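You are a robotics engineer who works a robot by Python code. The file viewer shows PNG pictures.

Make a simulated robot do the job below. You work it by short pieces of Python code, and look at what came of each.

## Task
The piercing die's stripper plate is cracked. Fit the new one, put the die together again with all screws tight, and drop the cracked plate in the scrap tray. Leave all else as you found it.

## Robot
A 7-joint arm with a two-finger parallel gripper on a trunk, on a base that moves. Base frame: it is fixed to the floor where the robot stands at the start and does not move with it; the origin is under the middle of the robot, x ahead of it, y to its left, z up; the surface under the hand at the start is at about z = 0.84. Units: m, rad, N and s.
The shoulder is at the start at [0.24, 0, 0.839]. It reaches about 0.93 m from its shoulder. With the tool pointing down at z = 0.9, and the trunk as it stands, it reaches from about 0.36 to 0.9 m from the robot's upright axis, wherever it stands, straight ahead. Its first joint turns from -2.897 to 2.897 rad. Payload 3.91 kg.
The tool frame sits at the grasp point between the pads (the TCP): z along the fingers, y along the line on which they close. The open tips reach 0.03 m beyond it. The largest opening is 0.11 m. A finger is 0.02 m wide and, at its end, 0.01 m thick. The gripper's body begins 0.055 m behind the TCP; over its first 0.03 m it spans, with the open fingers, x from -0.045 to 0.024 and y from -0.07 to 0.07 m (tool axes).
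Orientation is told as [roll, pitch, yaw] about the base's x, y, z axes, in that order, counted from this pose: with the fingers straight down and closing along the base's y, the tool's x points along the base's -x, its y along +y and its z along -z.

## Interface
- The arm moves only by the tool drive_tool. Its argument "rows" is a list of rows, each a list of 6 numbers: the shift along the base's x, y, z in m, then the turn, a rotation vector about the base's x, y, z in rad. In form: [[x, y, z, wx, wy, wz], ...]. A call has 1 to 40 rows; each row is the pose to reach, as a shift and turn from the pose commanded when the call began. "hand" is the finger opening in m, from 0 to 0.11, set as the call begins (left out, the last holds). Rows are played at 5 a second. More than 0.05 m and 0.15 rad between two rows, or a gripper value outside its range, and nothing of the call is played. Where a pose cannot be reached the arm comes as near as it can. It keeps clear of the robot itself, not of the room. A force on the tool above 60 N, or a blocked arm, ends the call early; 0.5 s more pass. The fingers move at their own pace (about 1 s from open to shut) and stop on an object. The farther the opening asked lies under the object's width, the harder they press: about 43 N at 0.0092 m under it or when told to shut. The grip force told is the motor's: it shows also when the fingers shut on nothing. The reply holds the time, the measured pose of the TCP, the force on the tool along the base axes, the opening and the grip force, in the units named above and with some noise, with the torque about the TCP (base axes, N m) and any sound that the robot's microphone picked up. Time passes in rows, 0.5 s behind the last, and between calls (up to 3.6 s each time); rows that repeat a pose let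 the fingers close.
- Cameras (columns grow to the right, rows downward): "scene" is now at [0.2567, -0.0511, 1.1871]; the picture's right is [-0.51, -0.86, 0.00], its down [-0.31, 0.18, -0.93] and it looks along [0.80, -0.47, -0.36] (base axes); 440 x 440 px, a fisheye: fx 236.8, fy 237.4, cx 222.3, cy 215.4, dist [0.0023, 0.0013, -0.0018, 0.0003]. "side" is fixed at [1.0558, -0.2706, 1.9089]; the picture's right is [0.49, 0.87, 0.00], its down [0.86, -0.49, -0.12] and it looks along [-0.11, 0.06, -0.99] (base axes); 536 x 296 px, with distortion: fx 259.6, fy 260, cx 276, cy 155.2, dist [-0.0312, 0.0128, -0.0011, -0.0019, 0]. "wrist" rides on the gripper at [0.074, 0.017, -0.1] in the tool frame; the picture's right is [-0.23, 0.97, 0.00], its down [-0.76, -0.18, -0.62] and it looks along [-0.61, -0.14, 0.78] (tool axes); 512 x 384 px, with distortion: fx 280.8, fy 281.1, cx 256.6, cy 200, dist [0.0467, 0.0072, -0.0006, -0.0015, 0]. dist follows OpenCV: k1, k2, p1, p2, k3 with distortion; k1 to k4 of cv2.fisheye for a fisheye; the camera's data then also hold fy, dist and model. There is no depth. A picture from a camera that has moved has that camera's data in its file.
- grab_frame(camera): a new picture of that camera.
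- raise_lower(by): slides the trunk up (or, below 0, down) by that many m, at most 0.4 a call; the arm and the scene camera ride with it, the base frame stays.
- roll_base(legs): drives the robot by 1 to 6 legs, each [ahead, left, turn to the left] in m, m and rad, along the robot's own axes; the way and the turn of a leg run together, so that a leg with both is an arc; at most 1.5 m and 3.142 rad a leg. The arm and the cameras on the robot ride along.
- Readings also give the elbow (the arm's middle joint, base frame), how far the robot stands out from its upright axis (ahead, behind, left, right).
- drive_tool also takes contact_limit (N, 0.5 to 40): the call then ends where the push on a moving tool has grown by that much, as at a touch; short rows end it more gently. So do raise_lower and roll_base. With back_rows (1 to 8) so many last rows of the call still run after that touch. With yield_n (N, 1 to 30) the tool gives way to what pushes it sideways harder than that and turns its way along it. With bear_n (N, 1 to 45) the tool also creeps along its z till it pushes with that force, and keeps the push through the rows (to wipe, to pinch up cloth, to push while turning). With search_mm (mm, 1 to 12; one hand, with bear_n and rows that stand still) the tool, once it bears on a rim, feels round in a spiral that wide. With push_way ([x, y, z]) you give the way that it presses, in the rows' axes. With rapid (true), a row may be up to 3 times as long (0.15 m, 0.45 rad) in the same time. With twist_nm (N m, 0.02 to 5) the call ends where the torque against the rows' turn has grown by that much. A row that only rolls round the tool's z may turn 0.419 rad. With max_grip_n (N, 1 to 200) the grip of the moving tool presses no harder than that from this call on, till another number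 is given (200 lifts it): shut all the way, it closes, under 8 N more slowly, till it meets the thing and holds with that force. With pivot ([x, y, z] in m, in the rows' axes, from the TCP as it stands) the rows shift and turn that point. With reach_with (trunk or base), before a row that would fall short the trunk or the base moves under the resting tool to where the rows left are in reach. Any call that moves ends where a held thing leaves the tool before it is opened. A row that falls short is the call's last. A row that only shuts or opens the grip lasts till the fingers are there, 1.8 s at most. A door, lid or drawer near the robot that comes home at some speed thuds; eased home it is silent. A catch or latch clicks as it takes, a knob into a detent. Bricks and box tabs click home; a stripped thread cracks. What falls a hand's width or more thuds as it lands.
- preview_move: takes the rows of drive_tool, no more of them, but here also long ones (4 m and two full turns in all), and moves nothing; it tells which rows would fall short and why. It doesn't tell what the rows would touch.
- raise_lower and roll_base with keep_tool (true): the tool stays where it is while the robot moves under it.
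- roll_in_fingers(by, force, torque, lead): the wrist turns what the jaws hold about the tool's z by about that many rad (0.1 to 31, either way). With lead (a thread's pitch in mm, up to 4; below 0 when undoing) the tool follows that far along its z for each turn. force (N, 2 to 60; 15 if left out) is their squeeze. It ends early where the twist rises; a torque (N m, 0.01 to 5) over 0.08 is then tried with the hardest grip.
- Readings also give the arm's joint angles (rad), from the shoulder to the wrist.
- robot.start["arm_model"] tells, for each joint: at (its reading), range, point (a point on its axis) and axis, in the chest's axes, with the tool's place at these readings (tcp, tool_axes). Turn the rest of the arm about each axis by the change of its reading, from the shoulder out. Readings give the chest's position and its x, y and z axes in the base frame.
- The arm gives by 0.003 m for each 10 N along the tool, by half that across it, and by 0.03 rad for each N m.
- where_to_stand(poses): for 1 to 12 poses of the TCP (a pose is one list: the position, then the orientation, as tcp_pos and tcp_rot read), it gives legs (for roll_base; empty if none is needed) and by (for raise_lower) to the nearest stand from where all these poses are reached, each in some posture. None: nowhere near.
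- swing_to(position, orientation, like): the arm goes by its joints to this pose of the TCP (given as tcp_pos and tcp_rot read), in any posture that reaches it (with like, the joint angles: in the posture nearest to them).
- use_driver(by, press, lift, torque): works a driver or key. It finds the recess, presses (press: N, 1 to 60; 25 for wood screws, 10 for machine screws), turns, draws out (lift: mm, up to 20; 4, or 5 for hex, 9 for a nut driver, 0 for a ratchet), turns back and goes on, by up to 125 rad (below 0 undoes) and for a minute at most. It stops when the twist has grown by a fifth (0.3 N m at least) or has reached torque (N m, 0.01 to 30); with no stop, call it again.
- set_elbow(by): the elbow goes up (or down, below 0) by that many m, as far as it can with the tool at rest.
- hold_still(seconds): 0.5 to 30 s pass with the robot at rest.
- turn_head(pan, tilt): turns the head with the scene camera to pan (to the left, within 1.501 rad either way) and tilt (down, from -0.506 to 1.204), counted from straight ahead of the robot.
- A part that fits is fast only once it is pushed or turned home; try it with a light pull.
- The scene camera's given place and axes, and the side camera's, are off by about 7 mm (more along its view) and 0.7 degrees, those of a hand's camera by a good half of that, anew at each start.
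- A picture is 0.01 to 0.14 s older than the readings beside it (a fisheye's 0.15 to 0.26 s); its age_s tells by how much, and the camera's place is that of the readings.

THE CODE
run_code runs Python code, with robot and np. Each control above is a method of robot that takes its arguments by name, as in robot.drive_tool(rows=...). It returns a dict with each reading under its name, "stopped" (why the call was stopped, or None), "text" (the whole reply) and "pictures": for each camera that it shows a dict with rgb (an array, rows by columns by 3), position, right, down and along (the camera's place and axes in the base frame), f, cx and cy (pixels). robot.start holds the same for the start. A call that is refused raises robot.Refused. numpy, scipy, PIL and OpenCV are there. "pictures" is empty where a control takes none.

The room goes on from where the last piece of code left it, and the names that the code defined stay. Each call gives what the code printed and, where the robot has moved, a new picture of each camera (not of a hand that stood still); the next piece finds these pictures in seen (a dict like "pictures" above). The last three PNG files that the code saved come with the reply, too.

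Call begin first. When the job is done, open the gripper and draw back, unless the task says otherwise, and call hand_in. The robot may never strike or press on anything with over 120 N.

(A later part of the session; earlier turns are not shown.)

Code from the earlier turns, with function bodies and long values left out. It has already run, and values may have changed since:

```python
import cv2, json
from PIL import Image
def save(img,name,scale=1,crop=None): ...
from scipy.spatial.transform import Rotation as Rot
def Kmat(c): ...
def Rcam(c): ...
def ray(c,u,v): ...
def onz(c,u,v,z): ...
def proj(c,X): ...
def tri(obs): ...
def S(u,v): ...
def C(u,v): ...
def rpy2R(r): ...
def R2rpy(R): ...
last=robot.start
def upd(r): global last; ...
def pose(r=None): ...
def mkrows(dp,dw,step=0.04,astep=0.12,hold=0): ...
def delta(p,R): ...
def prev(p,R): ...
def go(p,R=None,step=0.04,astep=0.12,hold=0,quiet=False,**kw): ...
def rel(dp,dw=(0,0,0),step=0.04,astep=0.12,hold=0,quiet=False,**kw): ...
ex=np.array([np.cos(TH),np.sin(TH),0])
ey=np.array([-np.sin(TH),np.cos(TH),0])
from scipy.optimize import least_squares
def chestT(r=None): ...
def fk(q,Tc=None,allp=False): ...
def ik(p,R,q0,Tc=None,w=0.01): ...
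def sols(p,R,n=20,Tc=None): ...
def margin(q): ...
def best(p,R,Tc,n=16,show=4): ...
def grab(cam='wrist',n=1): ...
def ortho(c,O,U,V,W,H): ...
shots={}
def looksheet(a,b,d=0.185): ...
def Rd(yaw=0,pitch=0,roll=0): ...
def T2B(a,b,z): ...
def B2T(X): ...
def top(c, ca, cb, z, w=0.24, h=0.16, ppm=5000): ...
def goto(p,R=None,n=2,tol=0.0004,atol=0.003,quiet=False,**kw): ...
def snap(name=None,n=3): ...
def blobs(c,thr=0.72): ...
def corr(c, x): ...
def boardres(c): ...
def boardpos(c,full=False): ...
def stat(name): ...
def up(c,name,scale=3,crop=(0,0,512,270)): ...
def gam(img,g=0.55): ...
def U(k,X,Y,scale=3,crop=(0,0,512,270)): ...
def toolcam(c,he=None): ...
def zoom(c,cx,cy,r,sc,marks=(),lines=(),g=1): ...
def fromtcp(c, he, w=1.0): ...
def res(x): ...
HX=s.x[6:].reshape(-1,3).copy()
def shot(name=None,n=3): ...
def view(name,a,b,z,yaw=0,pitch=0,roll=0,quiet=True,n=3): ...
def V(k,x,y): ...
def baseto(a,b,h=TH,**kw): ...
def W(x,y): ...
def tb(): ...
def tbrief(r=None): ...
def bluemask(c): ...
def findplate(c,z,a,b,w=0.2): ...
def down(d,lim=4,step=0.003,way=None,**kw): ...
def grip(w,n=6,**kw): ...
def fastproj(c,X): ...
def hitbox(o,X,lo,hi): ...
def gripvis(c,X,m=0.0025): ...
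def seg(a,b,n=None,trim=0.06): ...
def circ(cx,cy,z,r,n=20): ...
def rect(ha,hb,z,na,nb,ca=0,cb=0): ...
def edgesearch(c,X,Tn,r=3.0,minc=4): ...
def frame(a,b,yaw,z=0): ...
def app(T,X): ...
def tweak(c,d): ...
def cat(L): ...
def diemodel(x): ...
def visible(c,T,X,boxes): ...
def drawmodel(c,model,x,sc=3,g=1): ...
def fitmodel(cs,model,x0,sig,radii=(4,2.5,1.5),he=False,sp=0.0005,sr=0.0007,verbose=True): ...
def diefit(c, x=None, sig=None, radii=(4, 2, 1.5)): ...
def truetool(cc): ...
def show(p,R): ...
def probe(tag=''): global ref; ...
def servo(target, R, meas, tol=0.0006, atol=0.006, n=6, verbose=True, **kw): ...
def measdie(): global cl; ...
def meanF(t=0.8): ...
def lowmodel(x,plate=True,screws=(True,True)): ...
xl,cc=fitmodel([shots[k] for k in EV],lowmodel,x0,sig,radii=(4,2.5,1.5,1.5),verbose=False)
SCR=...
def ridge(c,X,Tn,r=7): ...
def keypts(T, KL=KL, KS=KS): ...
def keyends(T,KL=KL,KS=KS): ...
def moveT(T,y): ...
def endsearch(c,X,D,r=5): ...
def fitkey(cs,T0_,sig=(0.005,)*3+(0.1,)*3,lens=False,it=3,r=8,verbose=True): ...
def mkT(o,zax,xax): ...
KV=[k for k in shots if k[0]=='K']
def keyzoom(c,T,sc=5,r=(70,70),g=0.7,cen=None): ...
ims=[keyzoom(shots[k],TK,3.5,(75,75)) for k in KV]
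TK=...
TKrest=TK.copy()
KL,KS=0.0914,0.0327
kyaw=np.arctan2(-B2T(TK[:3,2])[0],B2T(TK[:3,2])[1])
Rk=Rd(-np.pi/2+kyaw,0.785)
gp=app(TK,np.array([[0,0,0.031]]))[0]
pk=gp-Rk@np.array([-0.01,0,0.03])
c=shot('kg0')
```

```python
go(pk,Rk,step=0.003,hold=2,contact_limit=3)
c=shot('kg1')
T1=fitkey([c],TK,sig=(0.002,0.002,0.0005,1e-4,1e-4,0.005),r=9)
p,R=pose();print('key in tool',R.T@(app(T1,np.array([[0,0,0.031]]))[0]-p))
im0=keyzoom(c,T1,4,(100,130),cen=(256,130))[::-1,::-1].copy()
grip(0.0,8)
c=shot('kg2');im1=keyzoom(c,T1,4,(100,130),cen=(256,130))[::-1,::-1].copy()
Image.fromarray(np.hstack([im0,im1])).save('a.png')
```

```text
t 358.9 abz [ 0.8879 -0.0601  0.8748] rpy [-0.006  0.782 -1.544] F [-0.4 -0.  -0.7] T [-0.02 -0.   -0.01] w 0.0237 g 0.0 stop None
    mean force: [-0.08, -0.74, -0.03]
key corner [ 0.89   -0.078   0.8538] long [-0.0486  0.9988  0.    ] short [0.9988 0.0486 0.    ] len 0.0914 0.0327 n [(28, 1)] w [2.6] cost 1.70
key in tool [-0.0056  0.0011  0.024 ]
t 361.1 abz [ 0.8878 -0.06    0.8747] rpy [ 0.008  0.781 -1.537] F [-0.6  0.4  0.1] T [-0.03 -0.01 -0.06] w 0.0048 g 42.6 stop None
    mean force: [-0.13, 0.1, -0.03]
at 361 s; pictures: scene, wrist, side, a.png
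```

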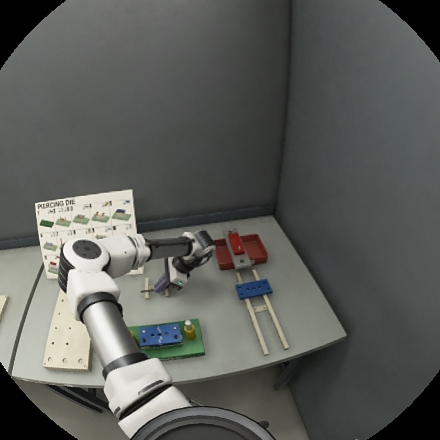

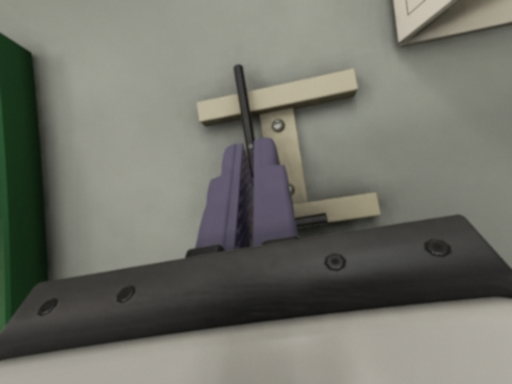

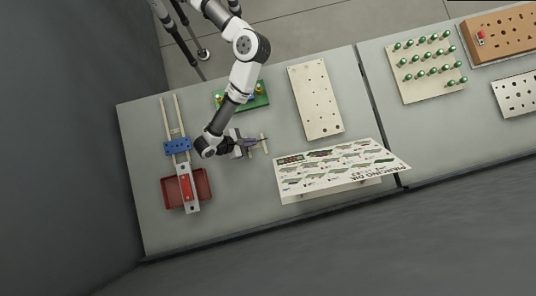

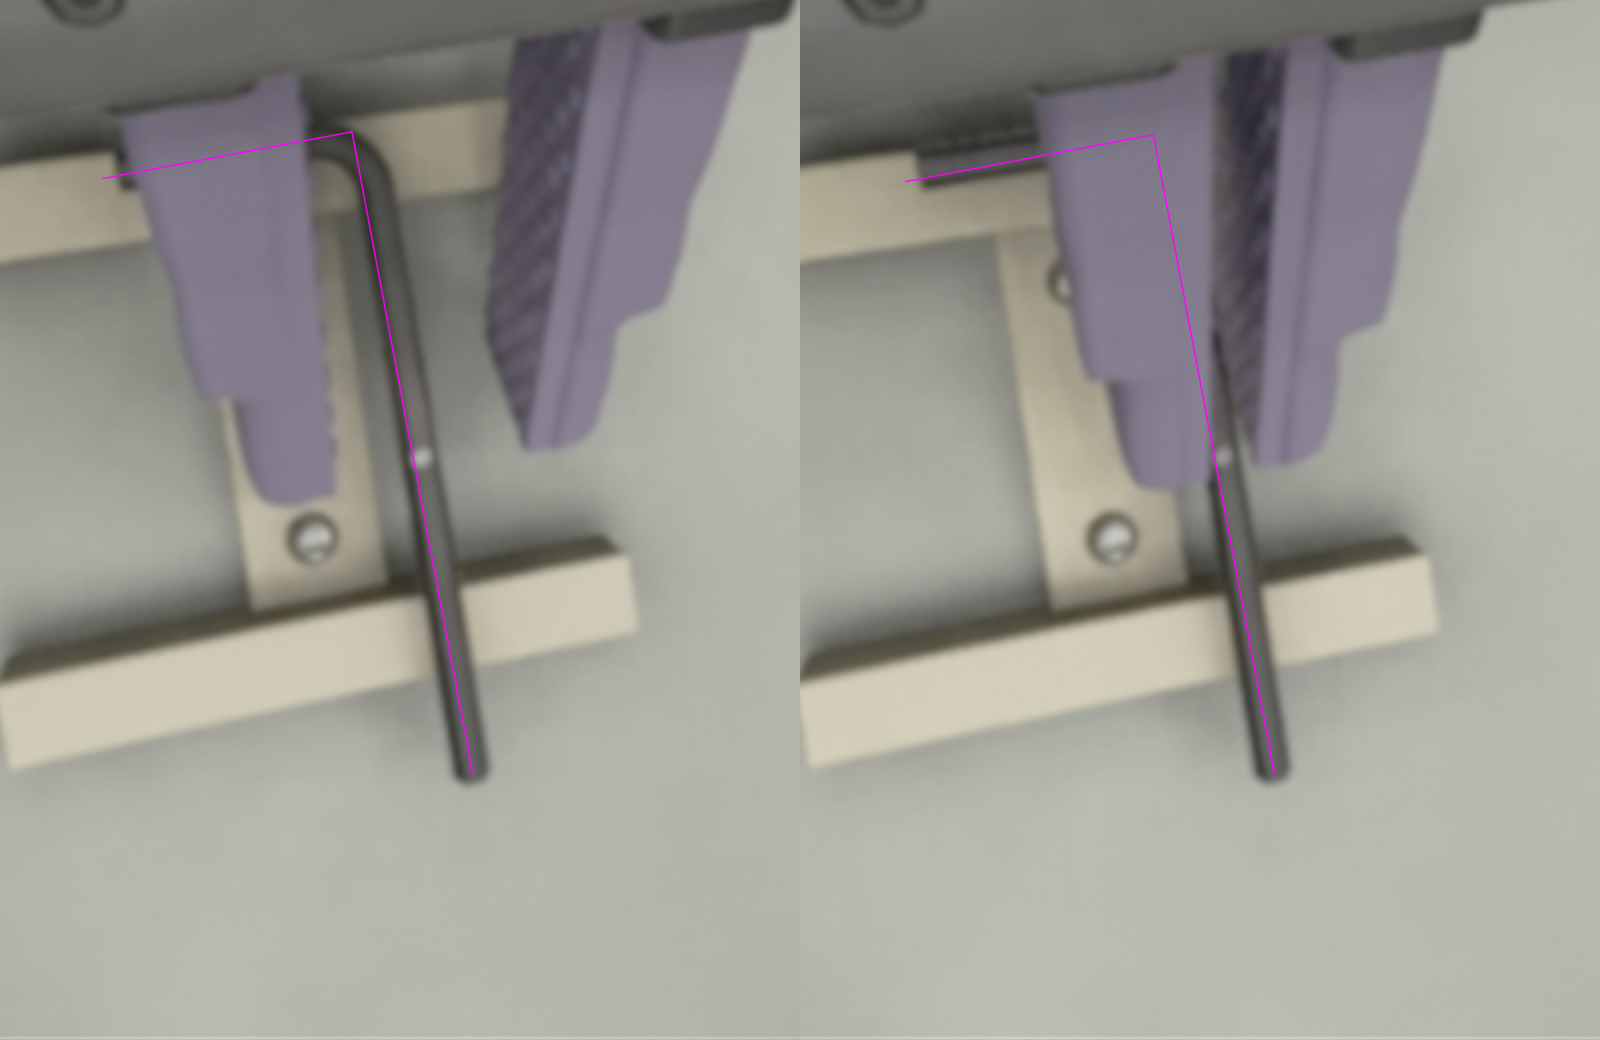

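```python
def Tof(p,R):
    T=np.eye(4);T[:3,:3]=R;T[:3,3]=p;return T
Tg1=Tof(*truetool(shots['kg2']));KH=np.linalg.inv(Tg1)@TKrest;print(KH)
rel([0,0,0.01],step=0.004,quiet=True)
rel([0,0,0.09],step=0.02,hold=2)
c=shot('kg3');Tn_=Tof(*truetool(c))@KH
Image.fromarray(keyzoom(c,Tn_,4,(100,130),cen=(256,130))[::-1,::-1].copy()).save('a.png')
HOLE={(i,j):B2T(HX[k]) for (i,j),k in {(0,0):2,(0,1):3,(1,0):4,(1,1):5}.items()};print(HOLE)
for yaw in (0,0.4,0.8):
    R=Rd(yaw,-0.785);tip=app(KH,np.array([[0,0,KL]]))[0];p=T2B(*HOLE[1,0])+[0,0,0.03]-R@tip
    print(yaw,B2T(R@KH[:3,2]),B2T(R@KH[:3,0]),B2T(p),prev(p,R))
```

```text
[[-0.0037 -0.7039  0.7103 -0.0269]
 [ 1.     -0.0063 -0.001  -0.0003]
 [ 0.0052  0.7103  0.7039  0.003 ]
 [ 0.      0.      0.      1.    ]]
t 363.7 abz [ 0.8861 -0.0606  0.9763] rpy [ 0.002  0.789 -1.543] F [ 0.5  0.5 -0.3] T [0.04 0.04 0.02] w 0.0048 g 43.3 stop None
    mean force: [-0.13, -0.32, -0.11]
{(0, 0): array([0.7499, 0.2493, 0.8651]), (0, 1): array([0.7498, 0.3045, 0.8651]), (1, 0): array([0.8061, 0.2493, 0.8649]), (1, 1): array([0.806 , 0.3047, 0.8652])}
0 [-0.0049 -0.001  -1.    ] [ 0.0063  1.     -0.001 ] [0.7854 0.2497 0.9693] every row is in reach
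0.4 [-0.0042 -0.0028 -1.    ] [-0.3836  0.9235 -0.001 ] [0.7869 0.2416 0.9693] every row is in reach
0.8 [-0.0027 -0.0042 -1.    ] [-0.713   0.7012 -0.001 ] [0.7914 0.2347 0.9693] every row is in reach
at 364 s; pictures: scene, wrist, side, a.png
```

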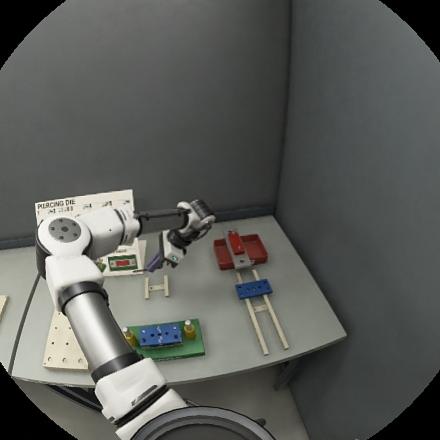

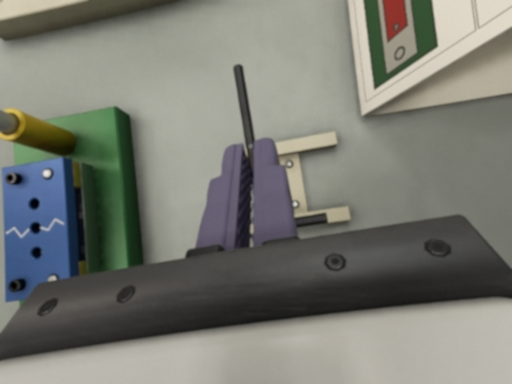

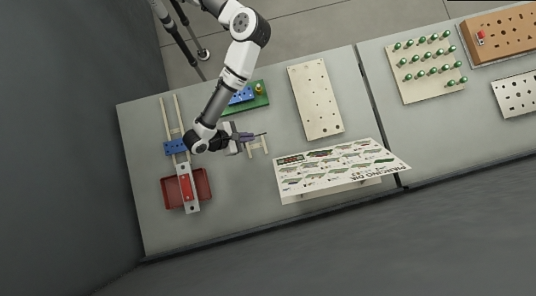

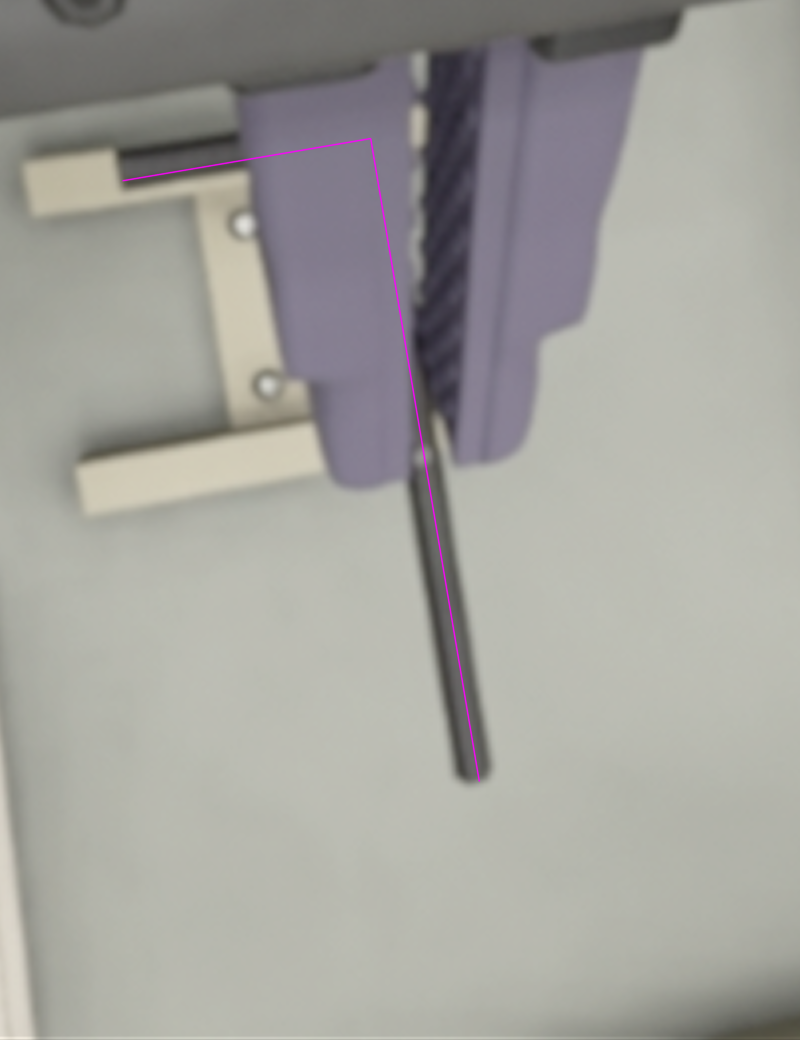

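```python
def pixray_tool(c,u,v):
    tc=toolcam(c);return np.array(tc['position']),ray(tc,u,v)
def darkcenter(c,uv0,dirv,back=(4,30)):
    # middle line of the dark shank near its end, by both outer edges
    g=c['rgb'].astype(np.float32).mean(2);t=np.array(dirv,float);t/=np.linalg.norm(t);n=np.array([-t[1],t[0]]);s=np.arange(-12,12.01,0.25);P_=[]
    for k in np.arange(*back):
        Q=uv0-k*t+s[:,None]*n;pr=cv2.remap(g,Q[None,:,0].astype(np.float32),Q[None,:,1].astype(np.float32),cv2.INTER_CUBIC)[0]
        e=[]
        for sg in (1,-1):
            q=pr[::sg];hi=np.median(q[:10]);th=(hi+pr.min())/2+0.1*(hi-pr.min());j=np.argmax(q<th);e.append(s[::sg][j]-sg*0.25*(th-q[j])/(q[j-1]-q[j]+1e-9))
        P_.append((k,np.mean(e),e[1]-e[0]))
    P_=np.array(P_);co=np.polyfit(P_[:,0],P_[:,1],1);return uv0+co[1]*n,co,np.median(P_[:,2])
c=shots['kg3'];tc=toolcam(c);tip=app(KH,np.array([[0,0,KL]]))[0];uv=proj(tc,[tip,tip-0.01*KH[:3,2]])
uvt,co,w_=darkcenter(c,uv[0],uv[0]-uv[1],(4,40));print(uv[0],uvt,co,w_)
o,d=pixray_tool(c,*uvt);tip1=o+d*((tip-o)@d);print(tip,tip1)
Rins=Rd(0,-0.785)
go(T2B(0.86,-0.02,1.08),Rd(-0.8,0.0),quiet=True,astep=0.1)
go(T2B(*HOLE[1,0])+[0,0,0.10]-Rins@tip1,Rins,quiet=True,astep=0.1)
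go(T2B(*HOLE[1,0])+[0,0,0.015]-Rins@tip1,Rins,step=0.02,hold=3)
c=shot('ki0');mk=np.vstack([proj(c,HX),proj(toolcam(c),[tip1,tip1+0.015*KH[:3,2]])])
Image.fromarray(zoom(c,256,135,(180,135),4,mk)[::-1,::-1].copy()).save('a.png')
```

```text
[236.0511  64.5047] [237.0991  64.3272] [-0.0018  1.0629] 9.639761177822948
[ 0.038  -0.0004  0.0673] [0.0379 0.0002 0.0673]
t 370.5 abz [0.7861 0.2472 0.9536] rpy [ 0.002 -0.784  0.002] F [-0.9 -0.5 -0.3] T [-0.01  0.01 -0.02] w 0.0048 g 43.0 stop None
    mean force: [0.22, -0.11, -0.28]
at 371 s; pictures: scene, wrist, side, a.png
```

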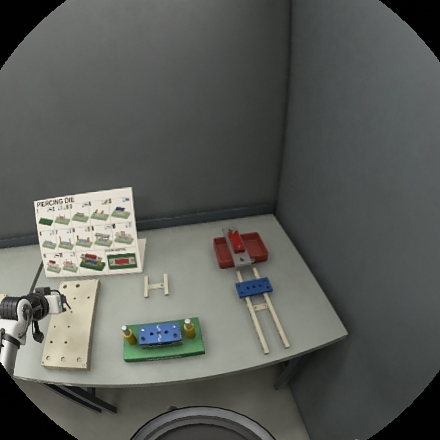

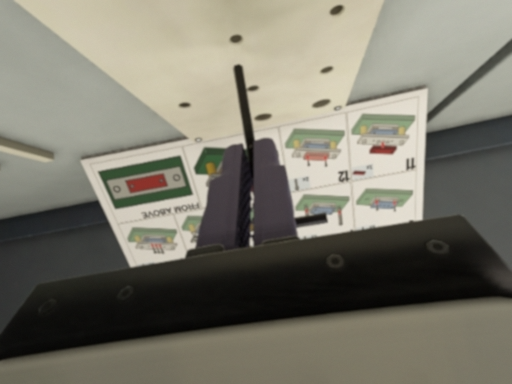

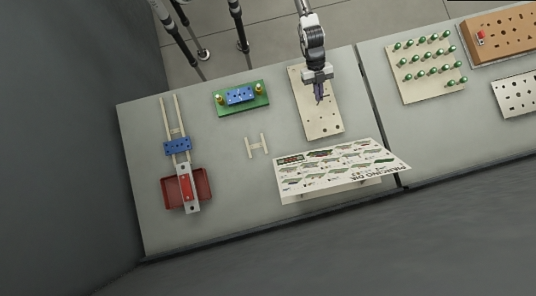

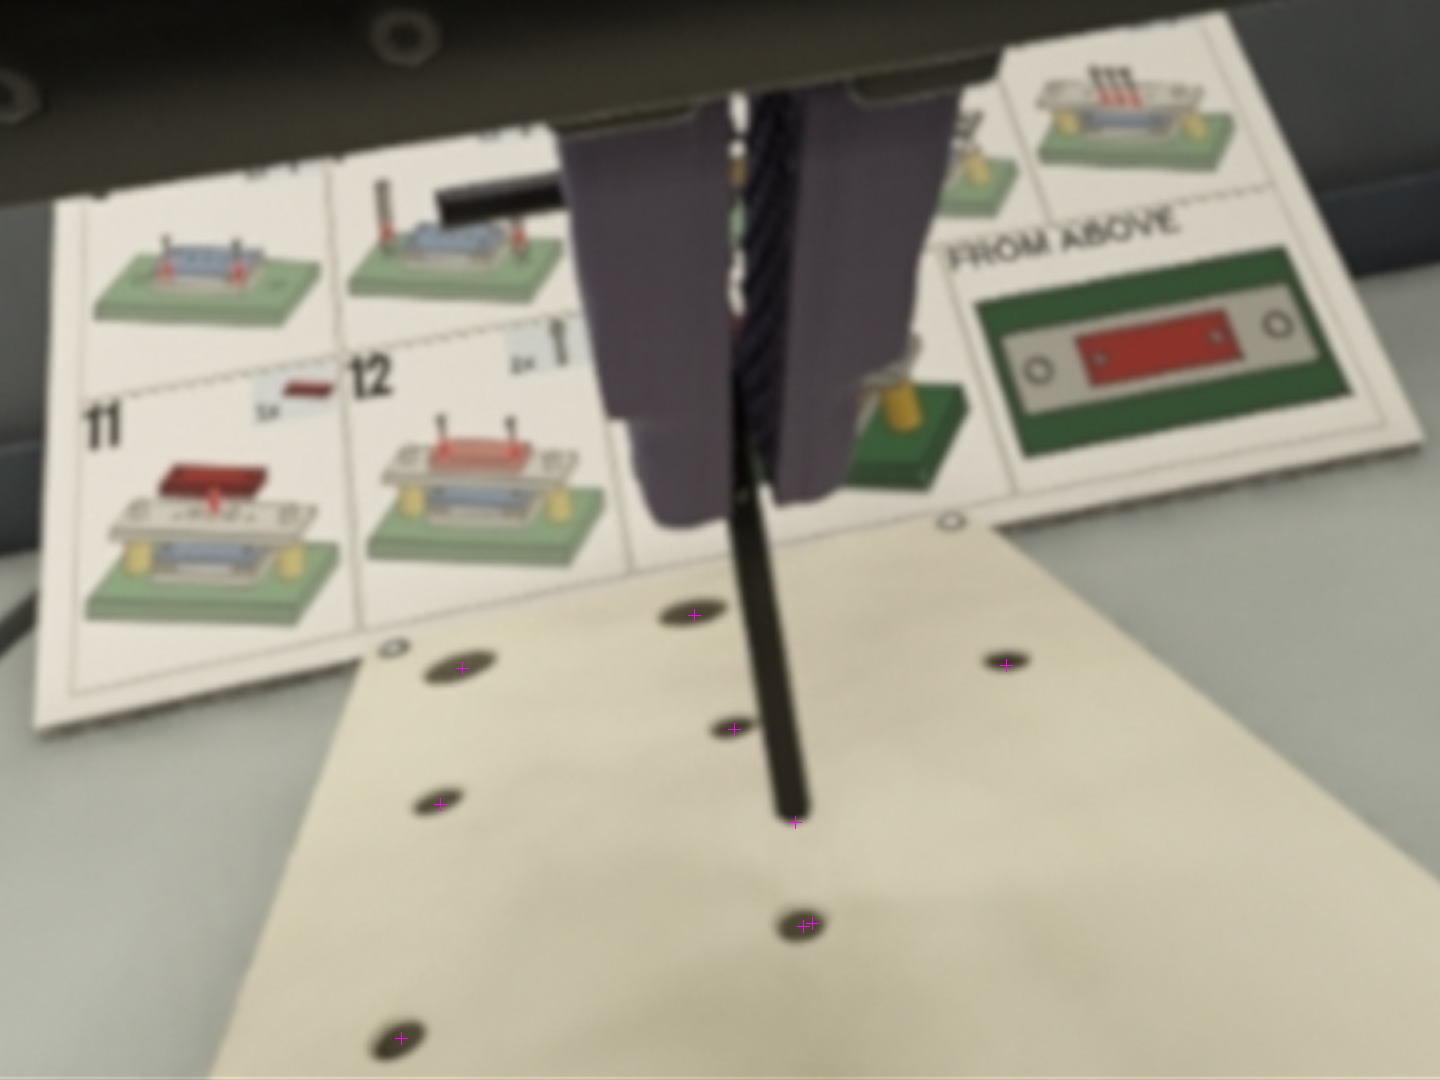

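```python
def measboard(n=2,skip=()):
    global cl
    c=shot(n=n);B=blobs(c);pp=proj(c,HX);X=[];Uv=[]
    for j,p_ in enumerate(pp):
        if j in skip: continue
        d=np.linalg.norm(B[:,:2]-p_,axis=1)
        if d.min()<4: X.append(HX[j]);Uv.append(B[d.argmin(),:2])
    X=np.array(X);Uv=np.array(Uv);sg=np.r_[[0.0012]*3,[0.001]*3]
    s=least_squares(lambda y:np.r_[(fastproj(tweak(c,y*sg),X)-Uv).ravel()/0.2,y],np.zeros(6),loss='soft_l1')
    cl=tweak(c,s.x*sg);cl['nfit']=len(X)
    return truetool(cl)
tgt=T2B(*HOLE[1,0])+[0,0,0.005]-Rins@tip1
def servo_pt(pt_tool,target,meas,tol=0.0005,n=7,R=None,**kw):
    for i in range(n+1):
        p,Rc=meas();dp=np.array(target)-(p+Rc@pt_tool)
        print('   point err mm',np.round(B2T(dp)*1000,2))
        ok=np.hypot(*dp[:2])<tol and abs(dp[2])<0.0015
        if ok or i==n: return ok
        g=1.0 if np.linalg.norm(dp)>0.002 else 0.7
        rel(dp*g,hold=3,quiet=True,**kw)
servo_pt(tip1,T2B(*HOLE[1,0])+[0,0,0.005],measboard)
c=cl;mk=np.vstack([proj(c,HX),proj(toolcam(c),[tip1,tip1+0.005*KH[:3,2]])])
im0=zoom(c,240,70,(45,45),8,mk)[::-1,::-1].copy()
z0=tb()[2];down(0.012,3,0.001);meanF(0.5)
c=shot();im1=zoom(c,240,70,(45,45),8)[::-1,::-1].copy();Image.fromarray(np.hstack([im0,im1])).save('a.png');print(z0-tb()[2])
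```

```text
point err mm [-1.71  1.77 -8.73]
   point err mm [ 0.2  -0.03 -0.63]
t 373.6 abz [0.7852 0.2507 0.9405] rpy [ 0.003 -0.791  0.   ] F [ 0.4 -0.6  0.8] T [ 0.02 -0.05 -0.01] w 0.0048 g 42.8 stop stopped in row 8: the force on the tool changed by as much as was asked; the commanded pose now lies on the row's line, as far along as the tool got
   abz [0.7855 0.2506 0.9407] mean F [ 0.1  -0.35  0.16] T [-0.02  0.    0.02] w 0.0048
0.0045000000000000595
at 374 s; pictures: scene, wrist, side, a.png
```

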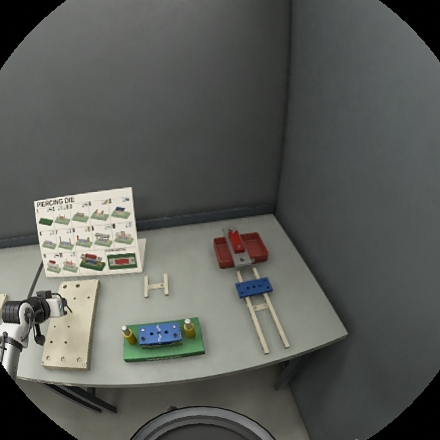

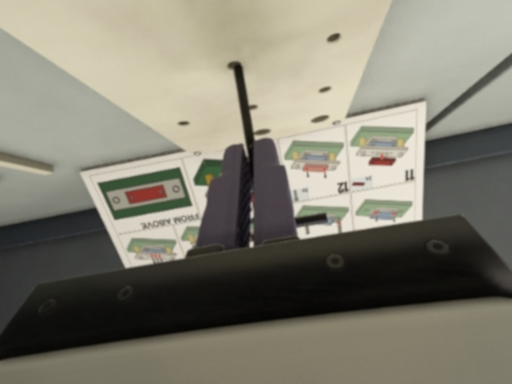

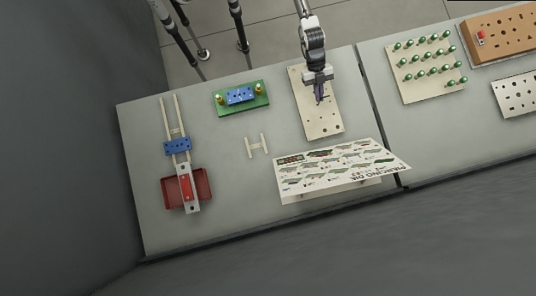

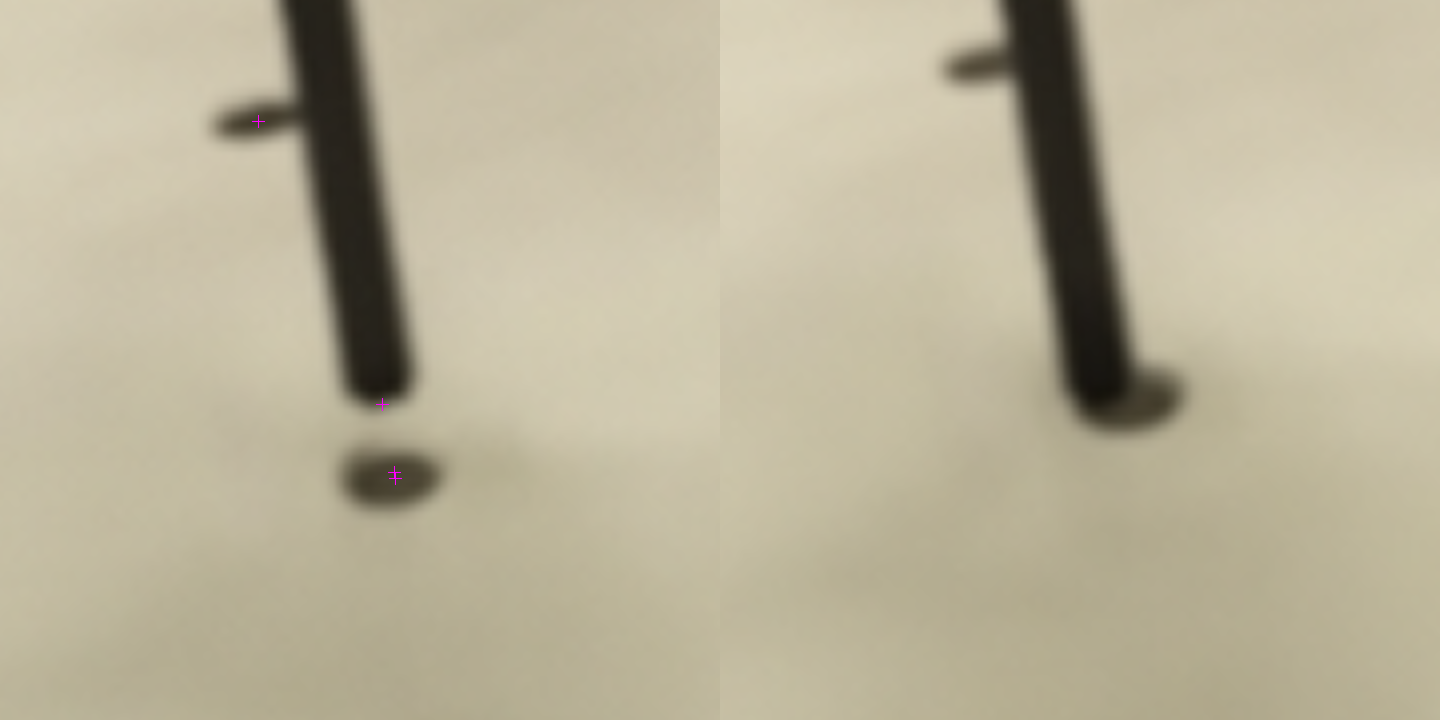

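```python
p,R=measboard(3,skip=(4,7))
def unz(X,Y,cx,cy,r,sc):
    rx,ry=(r,r) if np.isscalar(r) else r
    return cx-rx+(2*rx*sc-1-X)/sc,cy-ry+(2*ry*sc-1-Y)/sc
uv=unz(378,381,240,70,45,8);uh=unz(406,399,240,70,45,8)
Xt=onz(cl,*uv,0.8653);Xh=onz(cl,*uh,0.865);print(cl['nfit'],B2T(Xt),B2T(Xh),HOLE[1,0]);tip2=R.T@(Xt-p);print(tip1,tip2)
rel(T2B(*(B2T(Xh-Xt)[:2]),0.001),hold=3)
servo_pt(tip2,T2B(*HOLE[1,0])+[0,0,0.001],lambda:measboard(2,skip=(4,7)),tol=0.0007)
z0=tb()[2];down(0.008,3,0.001);meanF(0.5)
c=shot();im1=zoom(c,240,70,(45,45),8)[::-1,::-1].copy();Image.fromarray(im1).save('a.png');print(z0-tb()[2])
```

```text
4 [0.8089 0.251  0.8653] [0.8065 0.2496 0.865 ] [0.8061 0.2493 0.8649]
[0.0379 0.0002 0.0673] [ 0.036  -0.0001  0.069 ]
t 374.9 abz [0.7833 0.2493 0.9419] rpy [ 0.006 -0.782 -0.002] F [ 0.4 -0.2 -0.1] T [-0.03 -0.02  0.03] w 0.0048 g 43.1 stop None
    mean force: [0.18, 0.24, -0.45]
   point err mm [-0.45 -0.15 -0.24]
t 376.8 abz [0.7822 0.2483 0.934 ] rpy [ 0.006 -0.782 -0.002] F [ 1.  -0.7  0. ] T [-0.03 -0.04 -0.03] w 0.0048 g 43.1 stop None
   abz [0.7822 0.2483 0.934 ] mean F [ 0.06 -0.31 -0.11] T [ 0.01 -0.01  0.01] w 0.0048
0.007899999999999907
at 377 s; pictures: scene, wrist, side, a.png
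```

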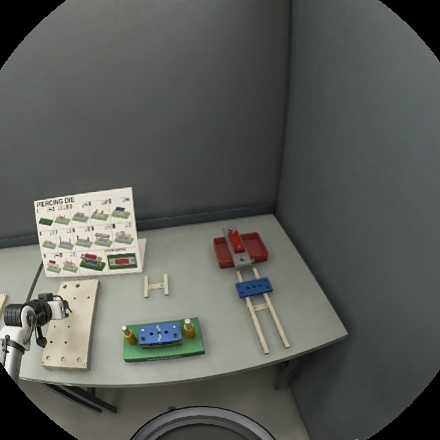

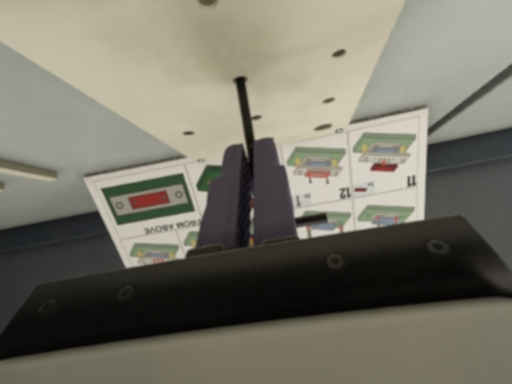

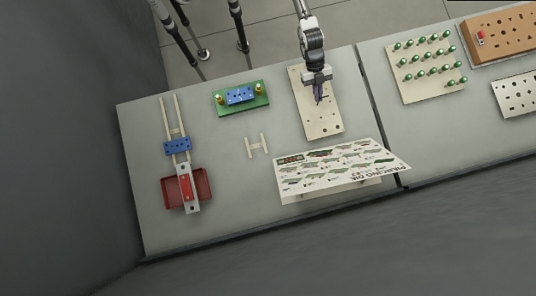

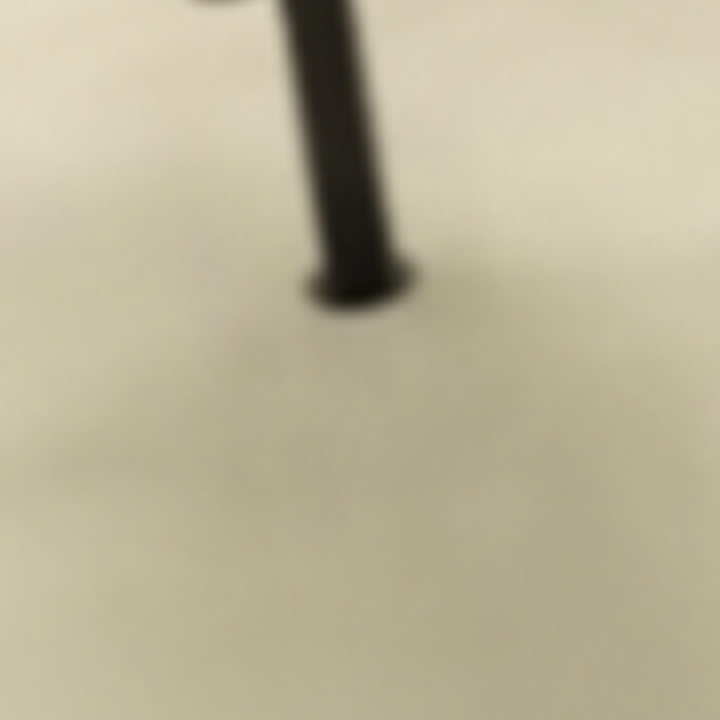

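```python
down(0.022,4,0.0015);meanF(0.6)
print('depth',0.9407-tb()[2])
c=shot('ki2');up(c,'a.png')
```

```text
t 379.2 abz [0.7831 0.2482 0.9286] rpy [ 0.006 -0.782 -0.002] F [0.2 1.  1. ] T [ 0.02 -0.04  0.02] w 0.0048 g 43.0 stop stopped in row 7: the force on the tool changed by as much as was asked; the commanded pose now lies on the row's line, as far along as the tool got
   abz [0.7831 0.2482 0.9286] mean F [ 0.07 -0.1   0.09] T [0.01 0.   0.02] w 0.0048
depth 0.0121
at 380 s; pictures: scene, wrist, side, a.png
```

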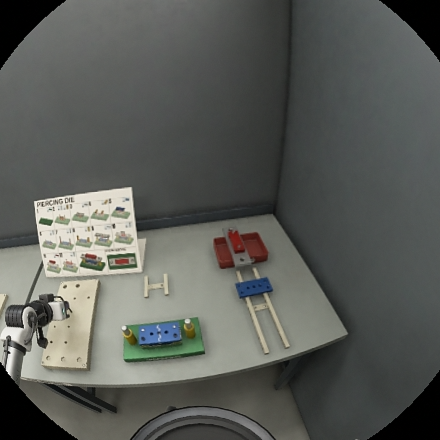

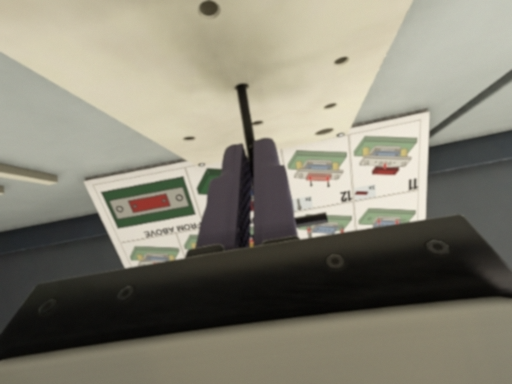

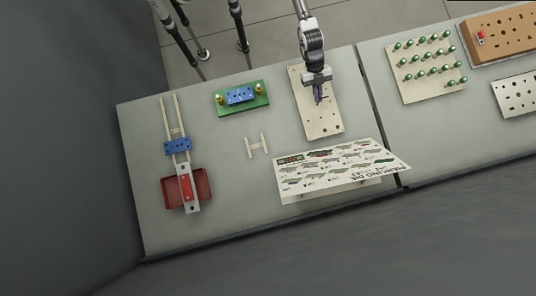

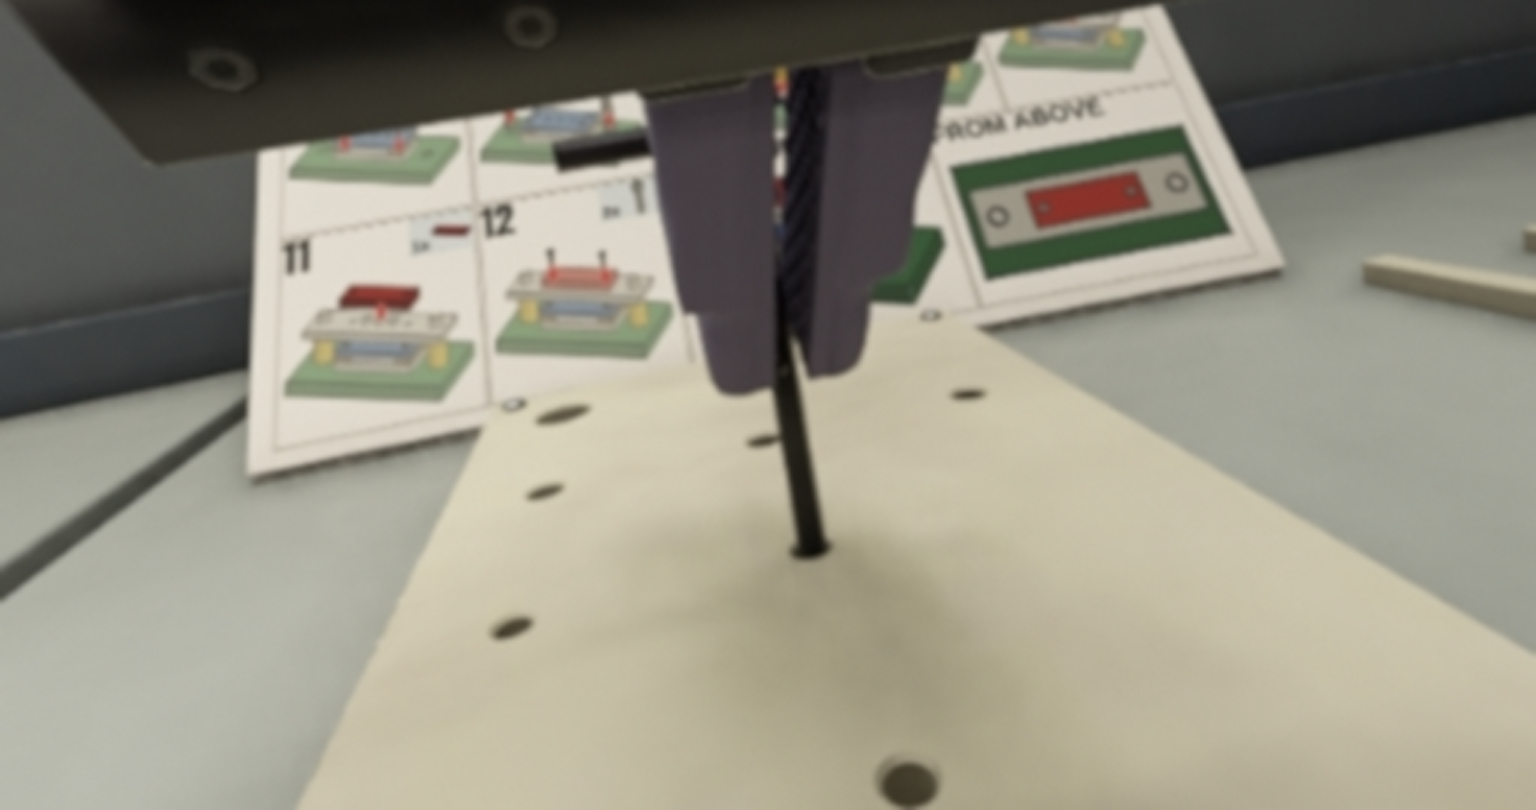

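```python
rel([0,0,-0.002],step=0.001,hold=2);F,T=meanF(0.6)
if F[2]>2:
    rel([0,0,0.002],step=0.001,hold=2);meanF(0.5)
    POSE_kins=pose()
    ims=[]
    for w in (0.010,0.02,0.04):
        grip(w,5);c=shot();ims.append(zoom(c,256,160,(80,100),3,g=0.7)[::-1,::-1].copy())
    Image.fromarray(np.hstack(ims)).save('a.png')
```

```text
t 380.6 abz [0.7828 0.2482 0.9285] rpy [ 0.006 -0.785 -0.002] F [-0.8  0.3  4.5] T [-0.02 -0.07  0.04] w 0.0048 g 43.4 stop None
    mean force: [-0.31, 0.23, 3.87]
   abz [0.7829 0.2482 0.9285] mean F [-0.38  0.18  3.87] T [ 0.01 -0.08 -0.01] w 0.0048
t 382.1 abz [0.7834 0.2481 0.9286] rpy [ 0.005 -0.781 -0.004] F [-0.6 -0.9  1.9] T [ 0.05 -0.04  0.02] w 0.0048 g 43.0 stop None
    mean force: [-0.73, 0.19, 2.69]
   abz [0.7834 0.2481 0.9286] mean F [-1.21  0.32  2.39] T [ 0.05 -0.02  0.02] w 0.0048
t 384.2 abz [0.7857 0.2497 0.9277] rpy [ 0.005 -0.781 -0.004] F [ 0.6  0.1 -0.1] T [ 0.    0.02 -0.01] w 0.0092 g 0.0 stop None
    mean force: [-0.22, 0.09, 0.43]
t 385.8 abz [0.7857 0.2497 0.9277] rpy [ 0.005 -0.781 -0.004] F [-0.2 -0.7  0.1] T [-0.02 -0.01 -0.02] w 0.0201 g 0.0 stop None
    mean force: [0.14, 0.04, -0.05]
t 387.4 abz [0.7857 0.2497 0.9277] rpy [ 0.005 -0.781 -0.004] F [ 1.1 -1.1 -1. ] T [-0.01  0.02  0.02] w 0.0401 g 0.1 stop None
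    mean force: [0.11, 0.21, -0.06]
at 387 s; pictures: scene, wrist, side, a.png
```

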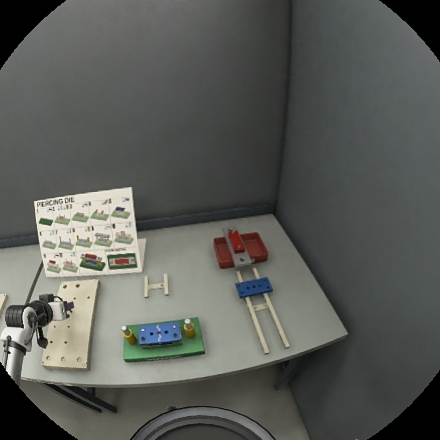

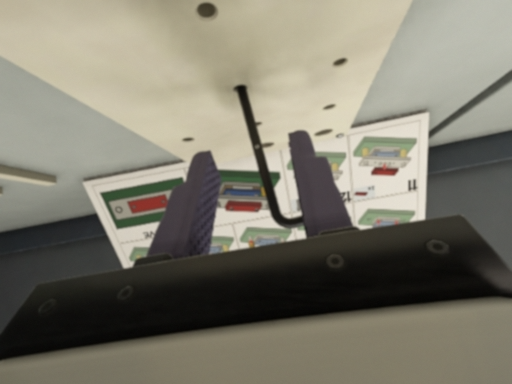

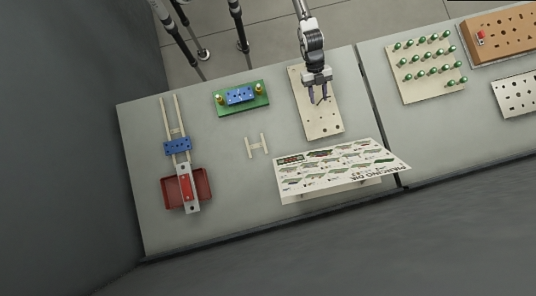

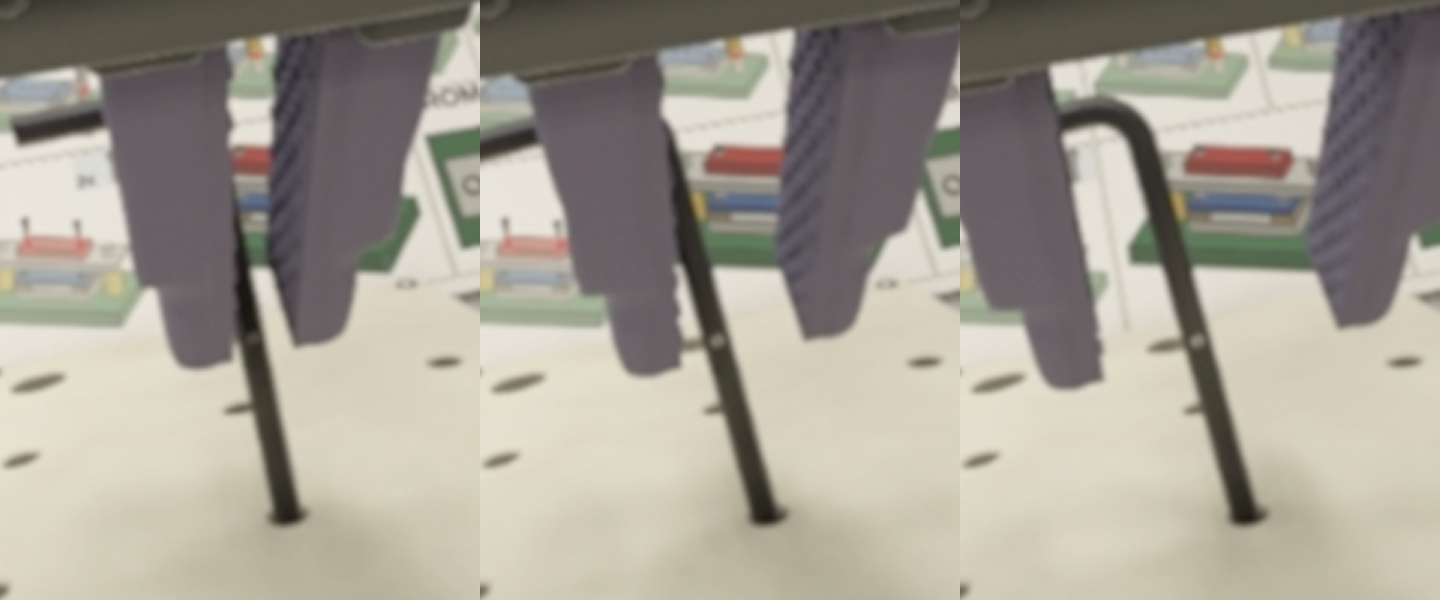

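```python
rel(T2B(-0.04,0,0.005),step=0.01,quiet=True)
grip(0.11,4)
def shotb(name,n=3):
    measboard(n,skip=(4,));shots[name]=cl;return cl
shotb(('S',0))
rel([0,0,0.09],step=0.03,quiet=True)
hk=HOLE[1,0]
for i,(da,db,z,yaw,pi) in enumerate([(-0.02,0.01,1.02,0,-0.2),(-0.02,0.01,1.02,-0.9,-0.1),(0,0.03,1.02,-2.2,0),(0,0.0,1.02,-3.0,0),(0,0.0,1.02,-0.5,0),(0.0,0.0,1.02,0.8,0),(0,0.0,1.02,1.57,0)]):
    if view('tmp',hk[0]+da,hk[1]+db,z,yaw,pi,n=1) is not None: shotb(('S',i+1))
SV=[k for k in shots if k[0]=='S']
lean=0.11;zax=T2B(0,-np.sin(lean),-np.cos(lean));TS0=mkT(T2B(hk[0],hk[1]-0.0007,0.853)-zax*KL,zax,ey)
ims=[keyzoom(shots[k],TS0,3,(65,85)) for k in SV];ims+=[ims[0]*0]*(8-len(ims))
Image.fromarray(np.vstack([np.hstack(ims[:4]),np.hstack(ims[4:])])).save('a.png')
```

```text
t 390.6 abz [0.7437 0.2489 0.9332] rpy [ 0.005 -0.78  -0.001] F [0.1 0.9 0.4] T [ 0.01  0.   -0.01] w 0.11 g 0.1 stop None
    mean force: [-0.29, 0.02, -0.14]
at 411 s; pictures: scene, wrist, side, a.png
```

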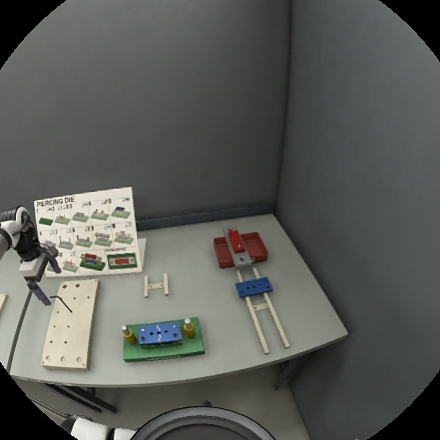

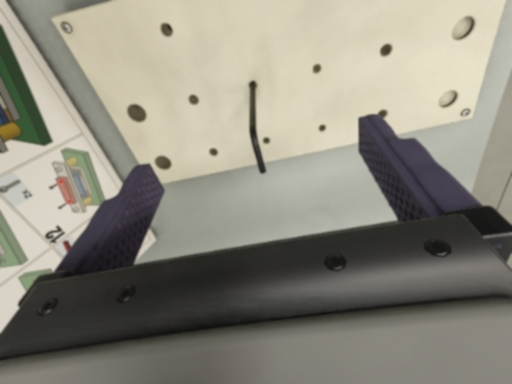

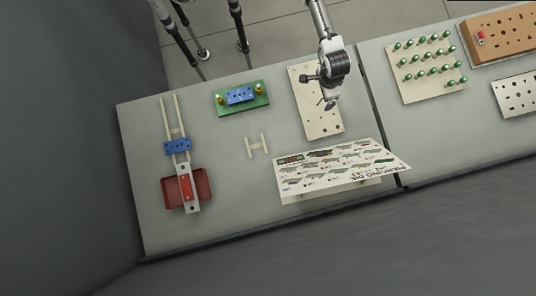

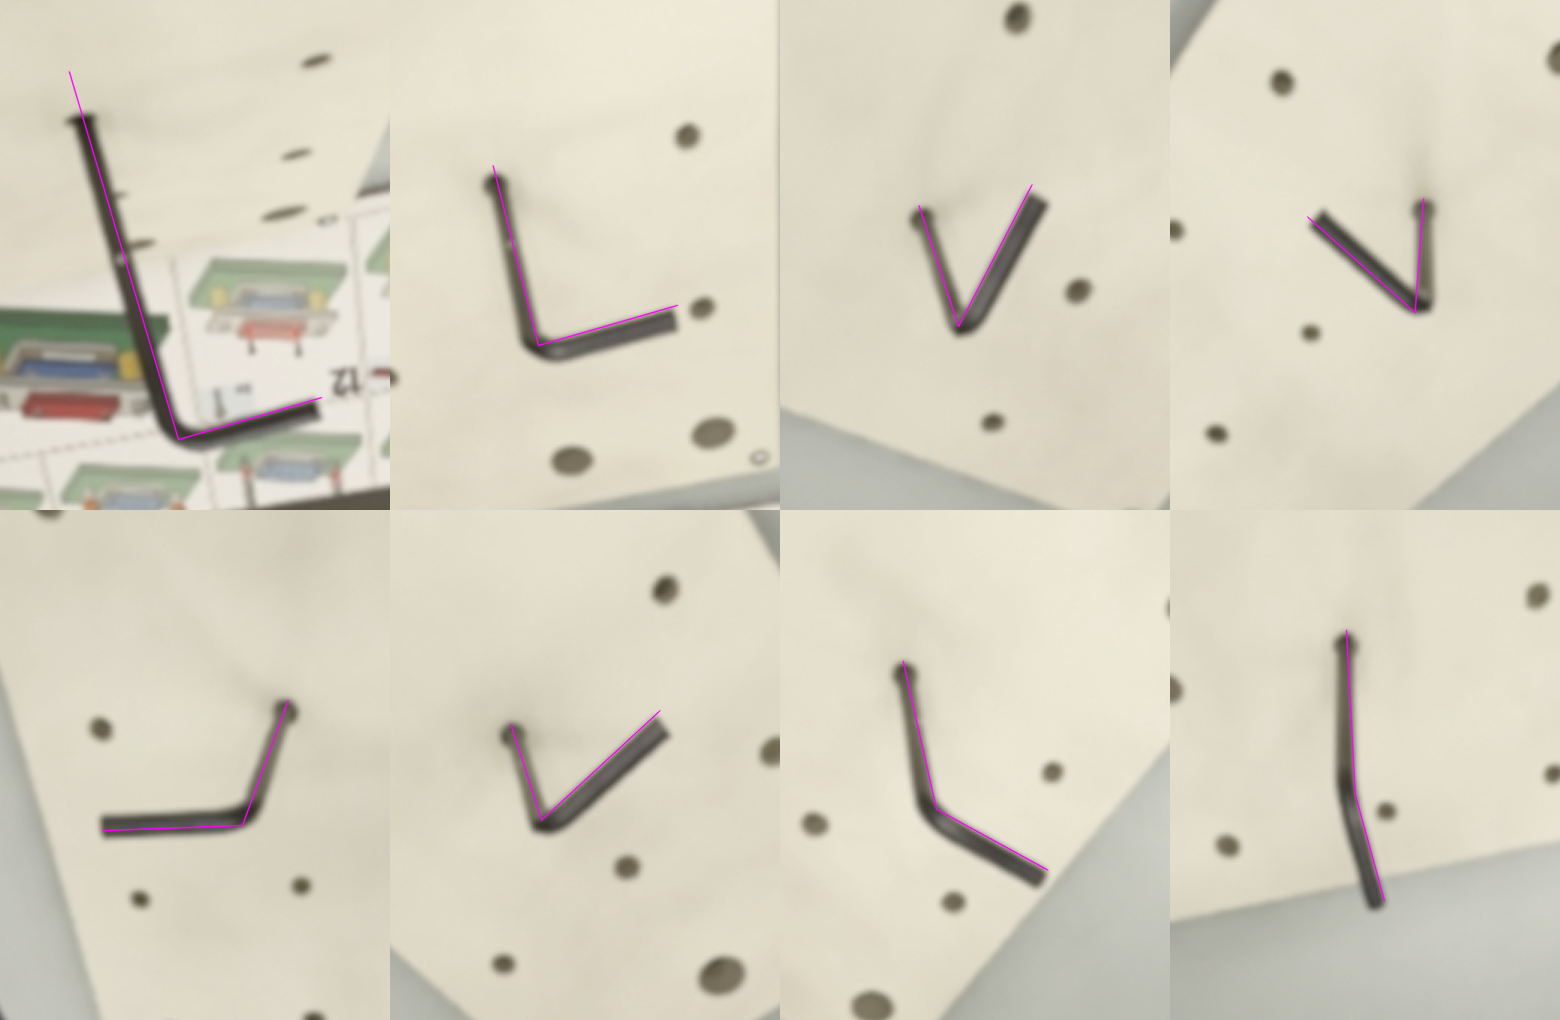

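```python
def ridge(c,X,Tn,r=11):
    uv=fastproj(c,X);t=fastproj(c,X+Tn*1e-4)-uv;t/=np.linalg.norm(t,axis=1)[:,None];n=np.c_[-t[:,1],t[:,0]]
    s=np.arange(-r,r+.01,0.25);g=c['rgb'].astype(np.float32).mean(2);Q=uv[:,None]+s[None,:,None]*n[:,None]
    pr=cv2.remap(g,Q[...,0].astype(np.float32),Q[...,1].astype(np.float32),cv2.INTER_CUBIC)
    out=np.zeros(len(X));W_=np.zeros(len(X));ok=np.zeros(len(X),bool);dist=np.linalg.norm(X-np.array(c['position']),axis=1)
    for i,p_ in enumerate(pr):
        gr=np.zeros_like(p_);gr[2:-2]=p_[4:]-p_[:-4];e=[]
        j0=np.argmin(gr);j1=np.argmax(gr)
        if not(3<j0<j1<len(s)-4) or min(-gr[j0],gr[j1])<8: continue
        for j in (j0,j1):
            y0,y1,y2=gr[j-1:j+2];e.append(s[j]+0.25*0.5*(y0-y2)/(y0-2*y1+y2))
        out[i]=np.mean(e);W_[i]=e[1]-e[0];ok[i]=0.0038<W_[i]*dist[i]/281<0.0075
    return uv+out[:,None]*n,n,ok,W_
KZ1=0.072
def keypts(T,KL=KL,KS=KS):
    X,Tn=cat([seg([0,0,0.018],[0,0,KZ1],30,0),seg([0.014,0,0],[KS-0.003,0,0],12,0)])
    return app(T,X),Tn@T[:3,:3].T
_end=endsearch
def endsearch(c,X,D,r=6):
    q,t,ok=_end(c,X,D,r)
    if X[0,2]<0.863 and D[0,2]<-0.8: ok[0]=False
    return q,t,ok
TS=fitkey([shots[k] for k in SV],TS0,r=12,it=4)
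print('tip',B2T(app(TS,np.array([[0,0,KL]]))[0]))
ims=[keyzoom(shots[k],TS,3,(65,85)) for k in SV];ims+=[ims[0]*0]*(8-len(ims))
Image.fromarray(np.vstack([np.hstack(ims[:4]),np.hstack(ims[4:])])).save('a.png')
```

```text
key corner [0.8079 0.2573 0.946 ] long [-0.017  -0.0938 -0.9954] short [ 0.0011  0.9956 -0.0938] len 0.0914 0.0327 n [(34, 1), (42, 1), (42, 1), (42, 1), (42, 1), (42, 1), (42, 1), (42, 1)] w [5.  5.1 5.  4.9 5.  5.  4.9 4.8] cost 0.05
tip [0.8064 0.2487 0.855 ]
at 411 s; pictures: a.png
```

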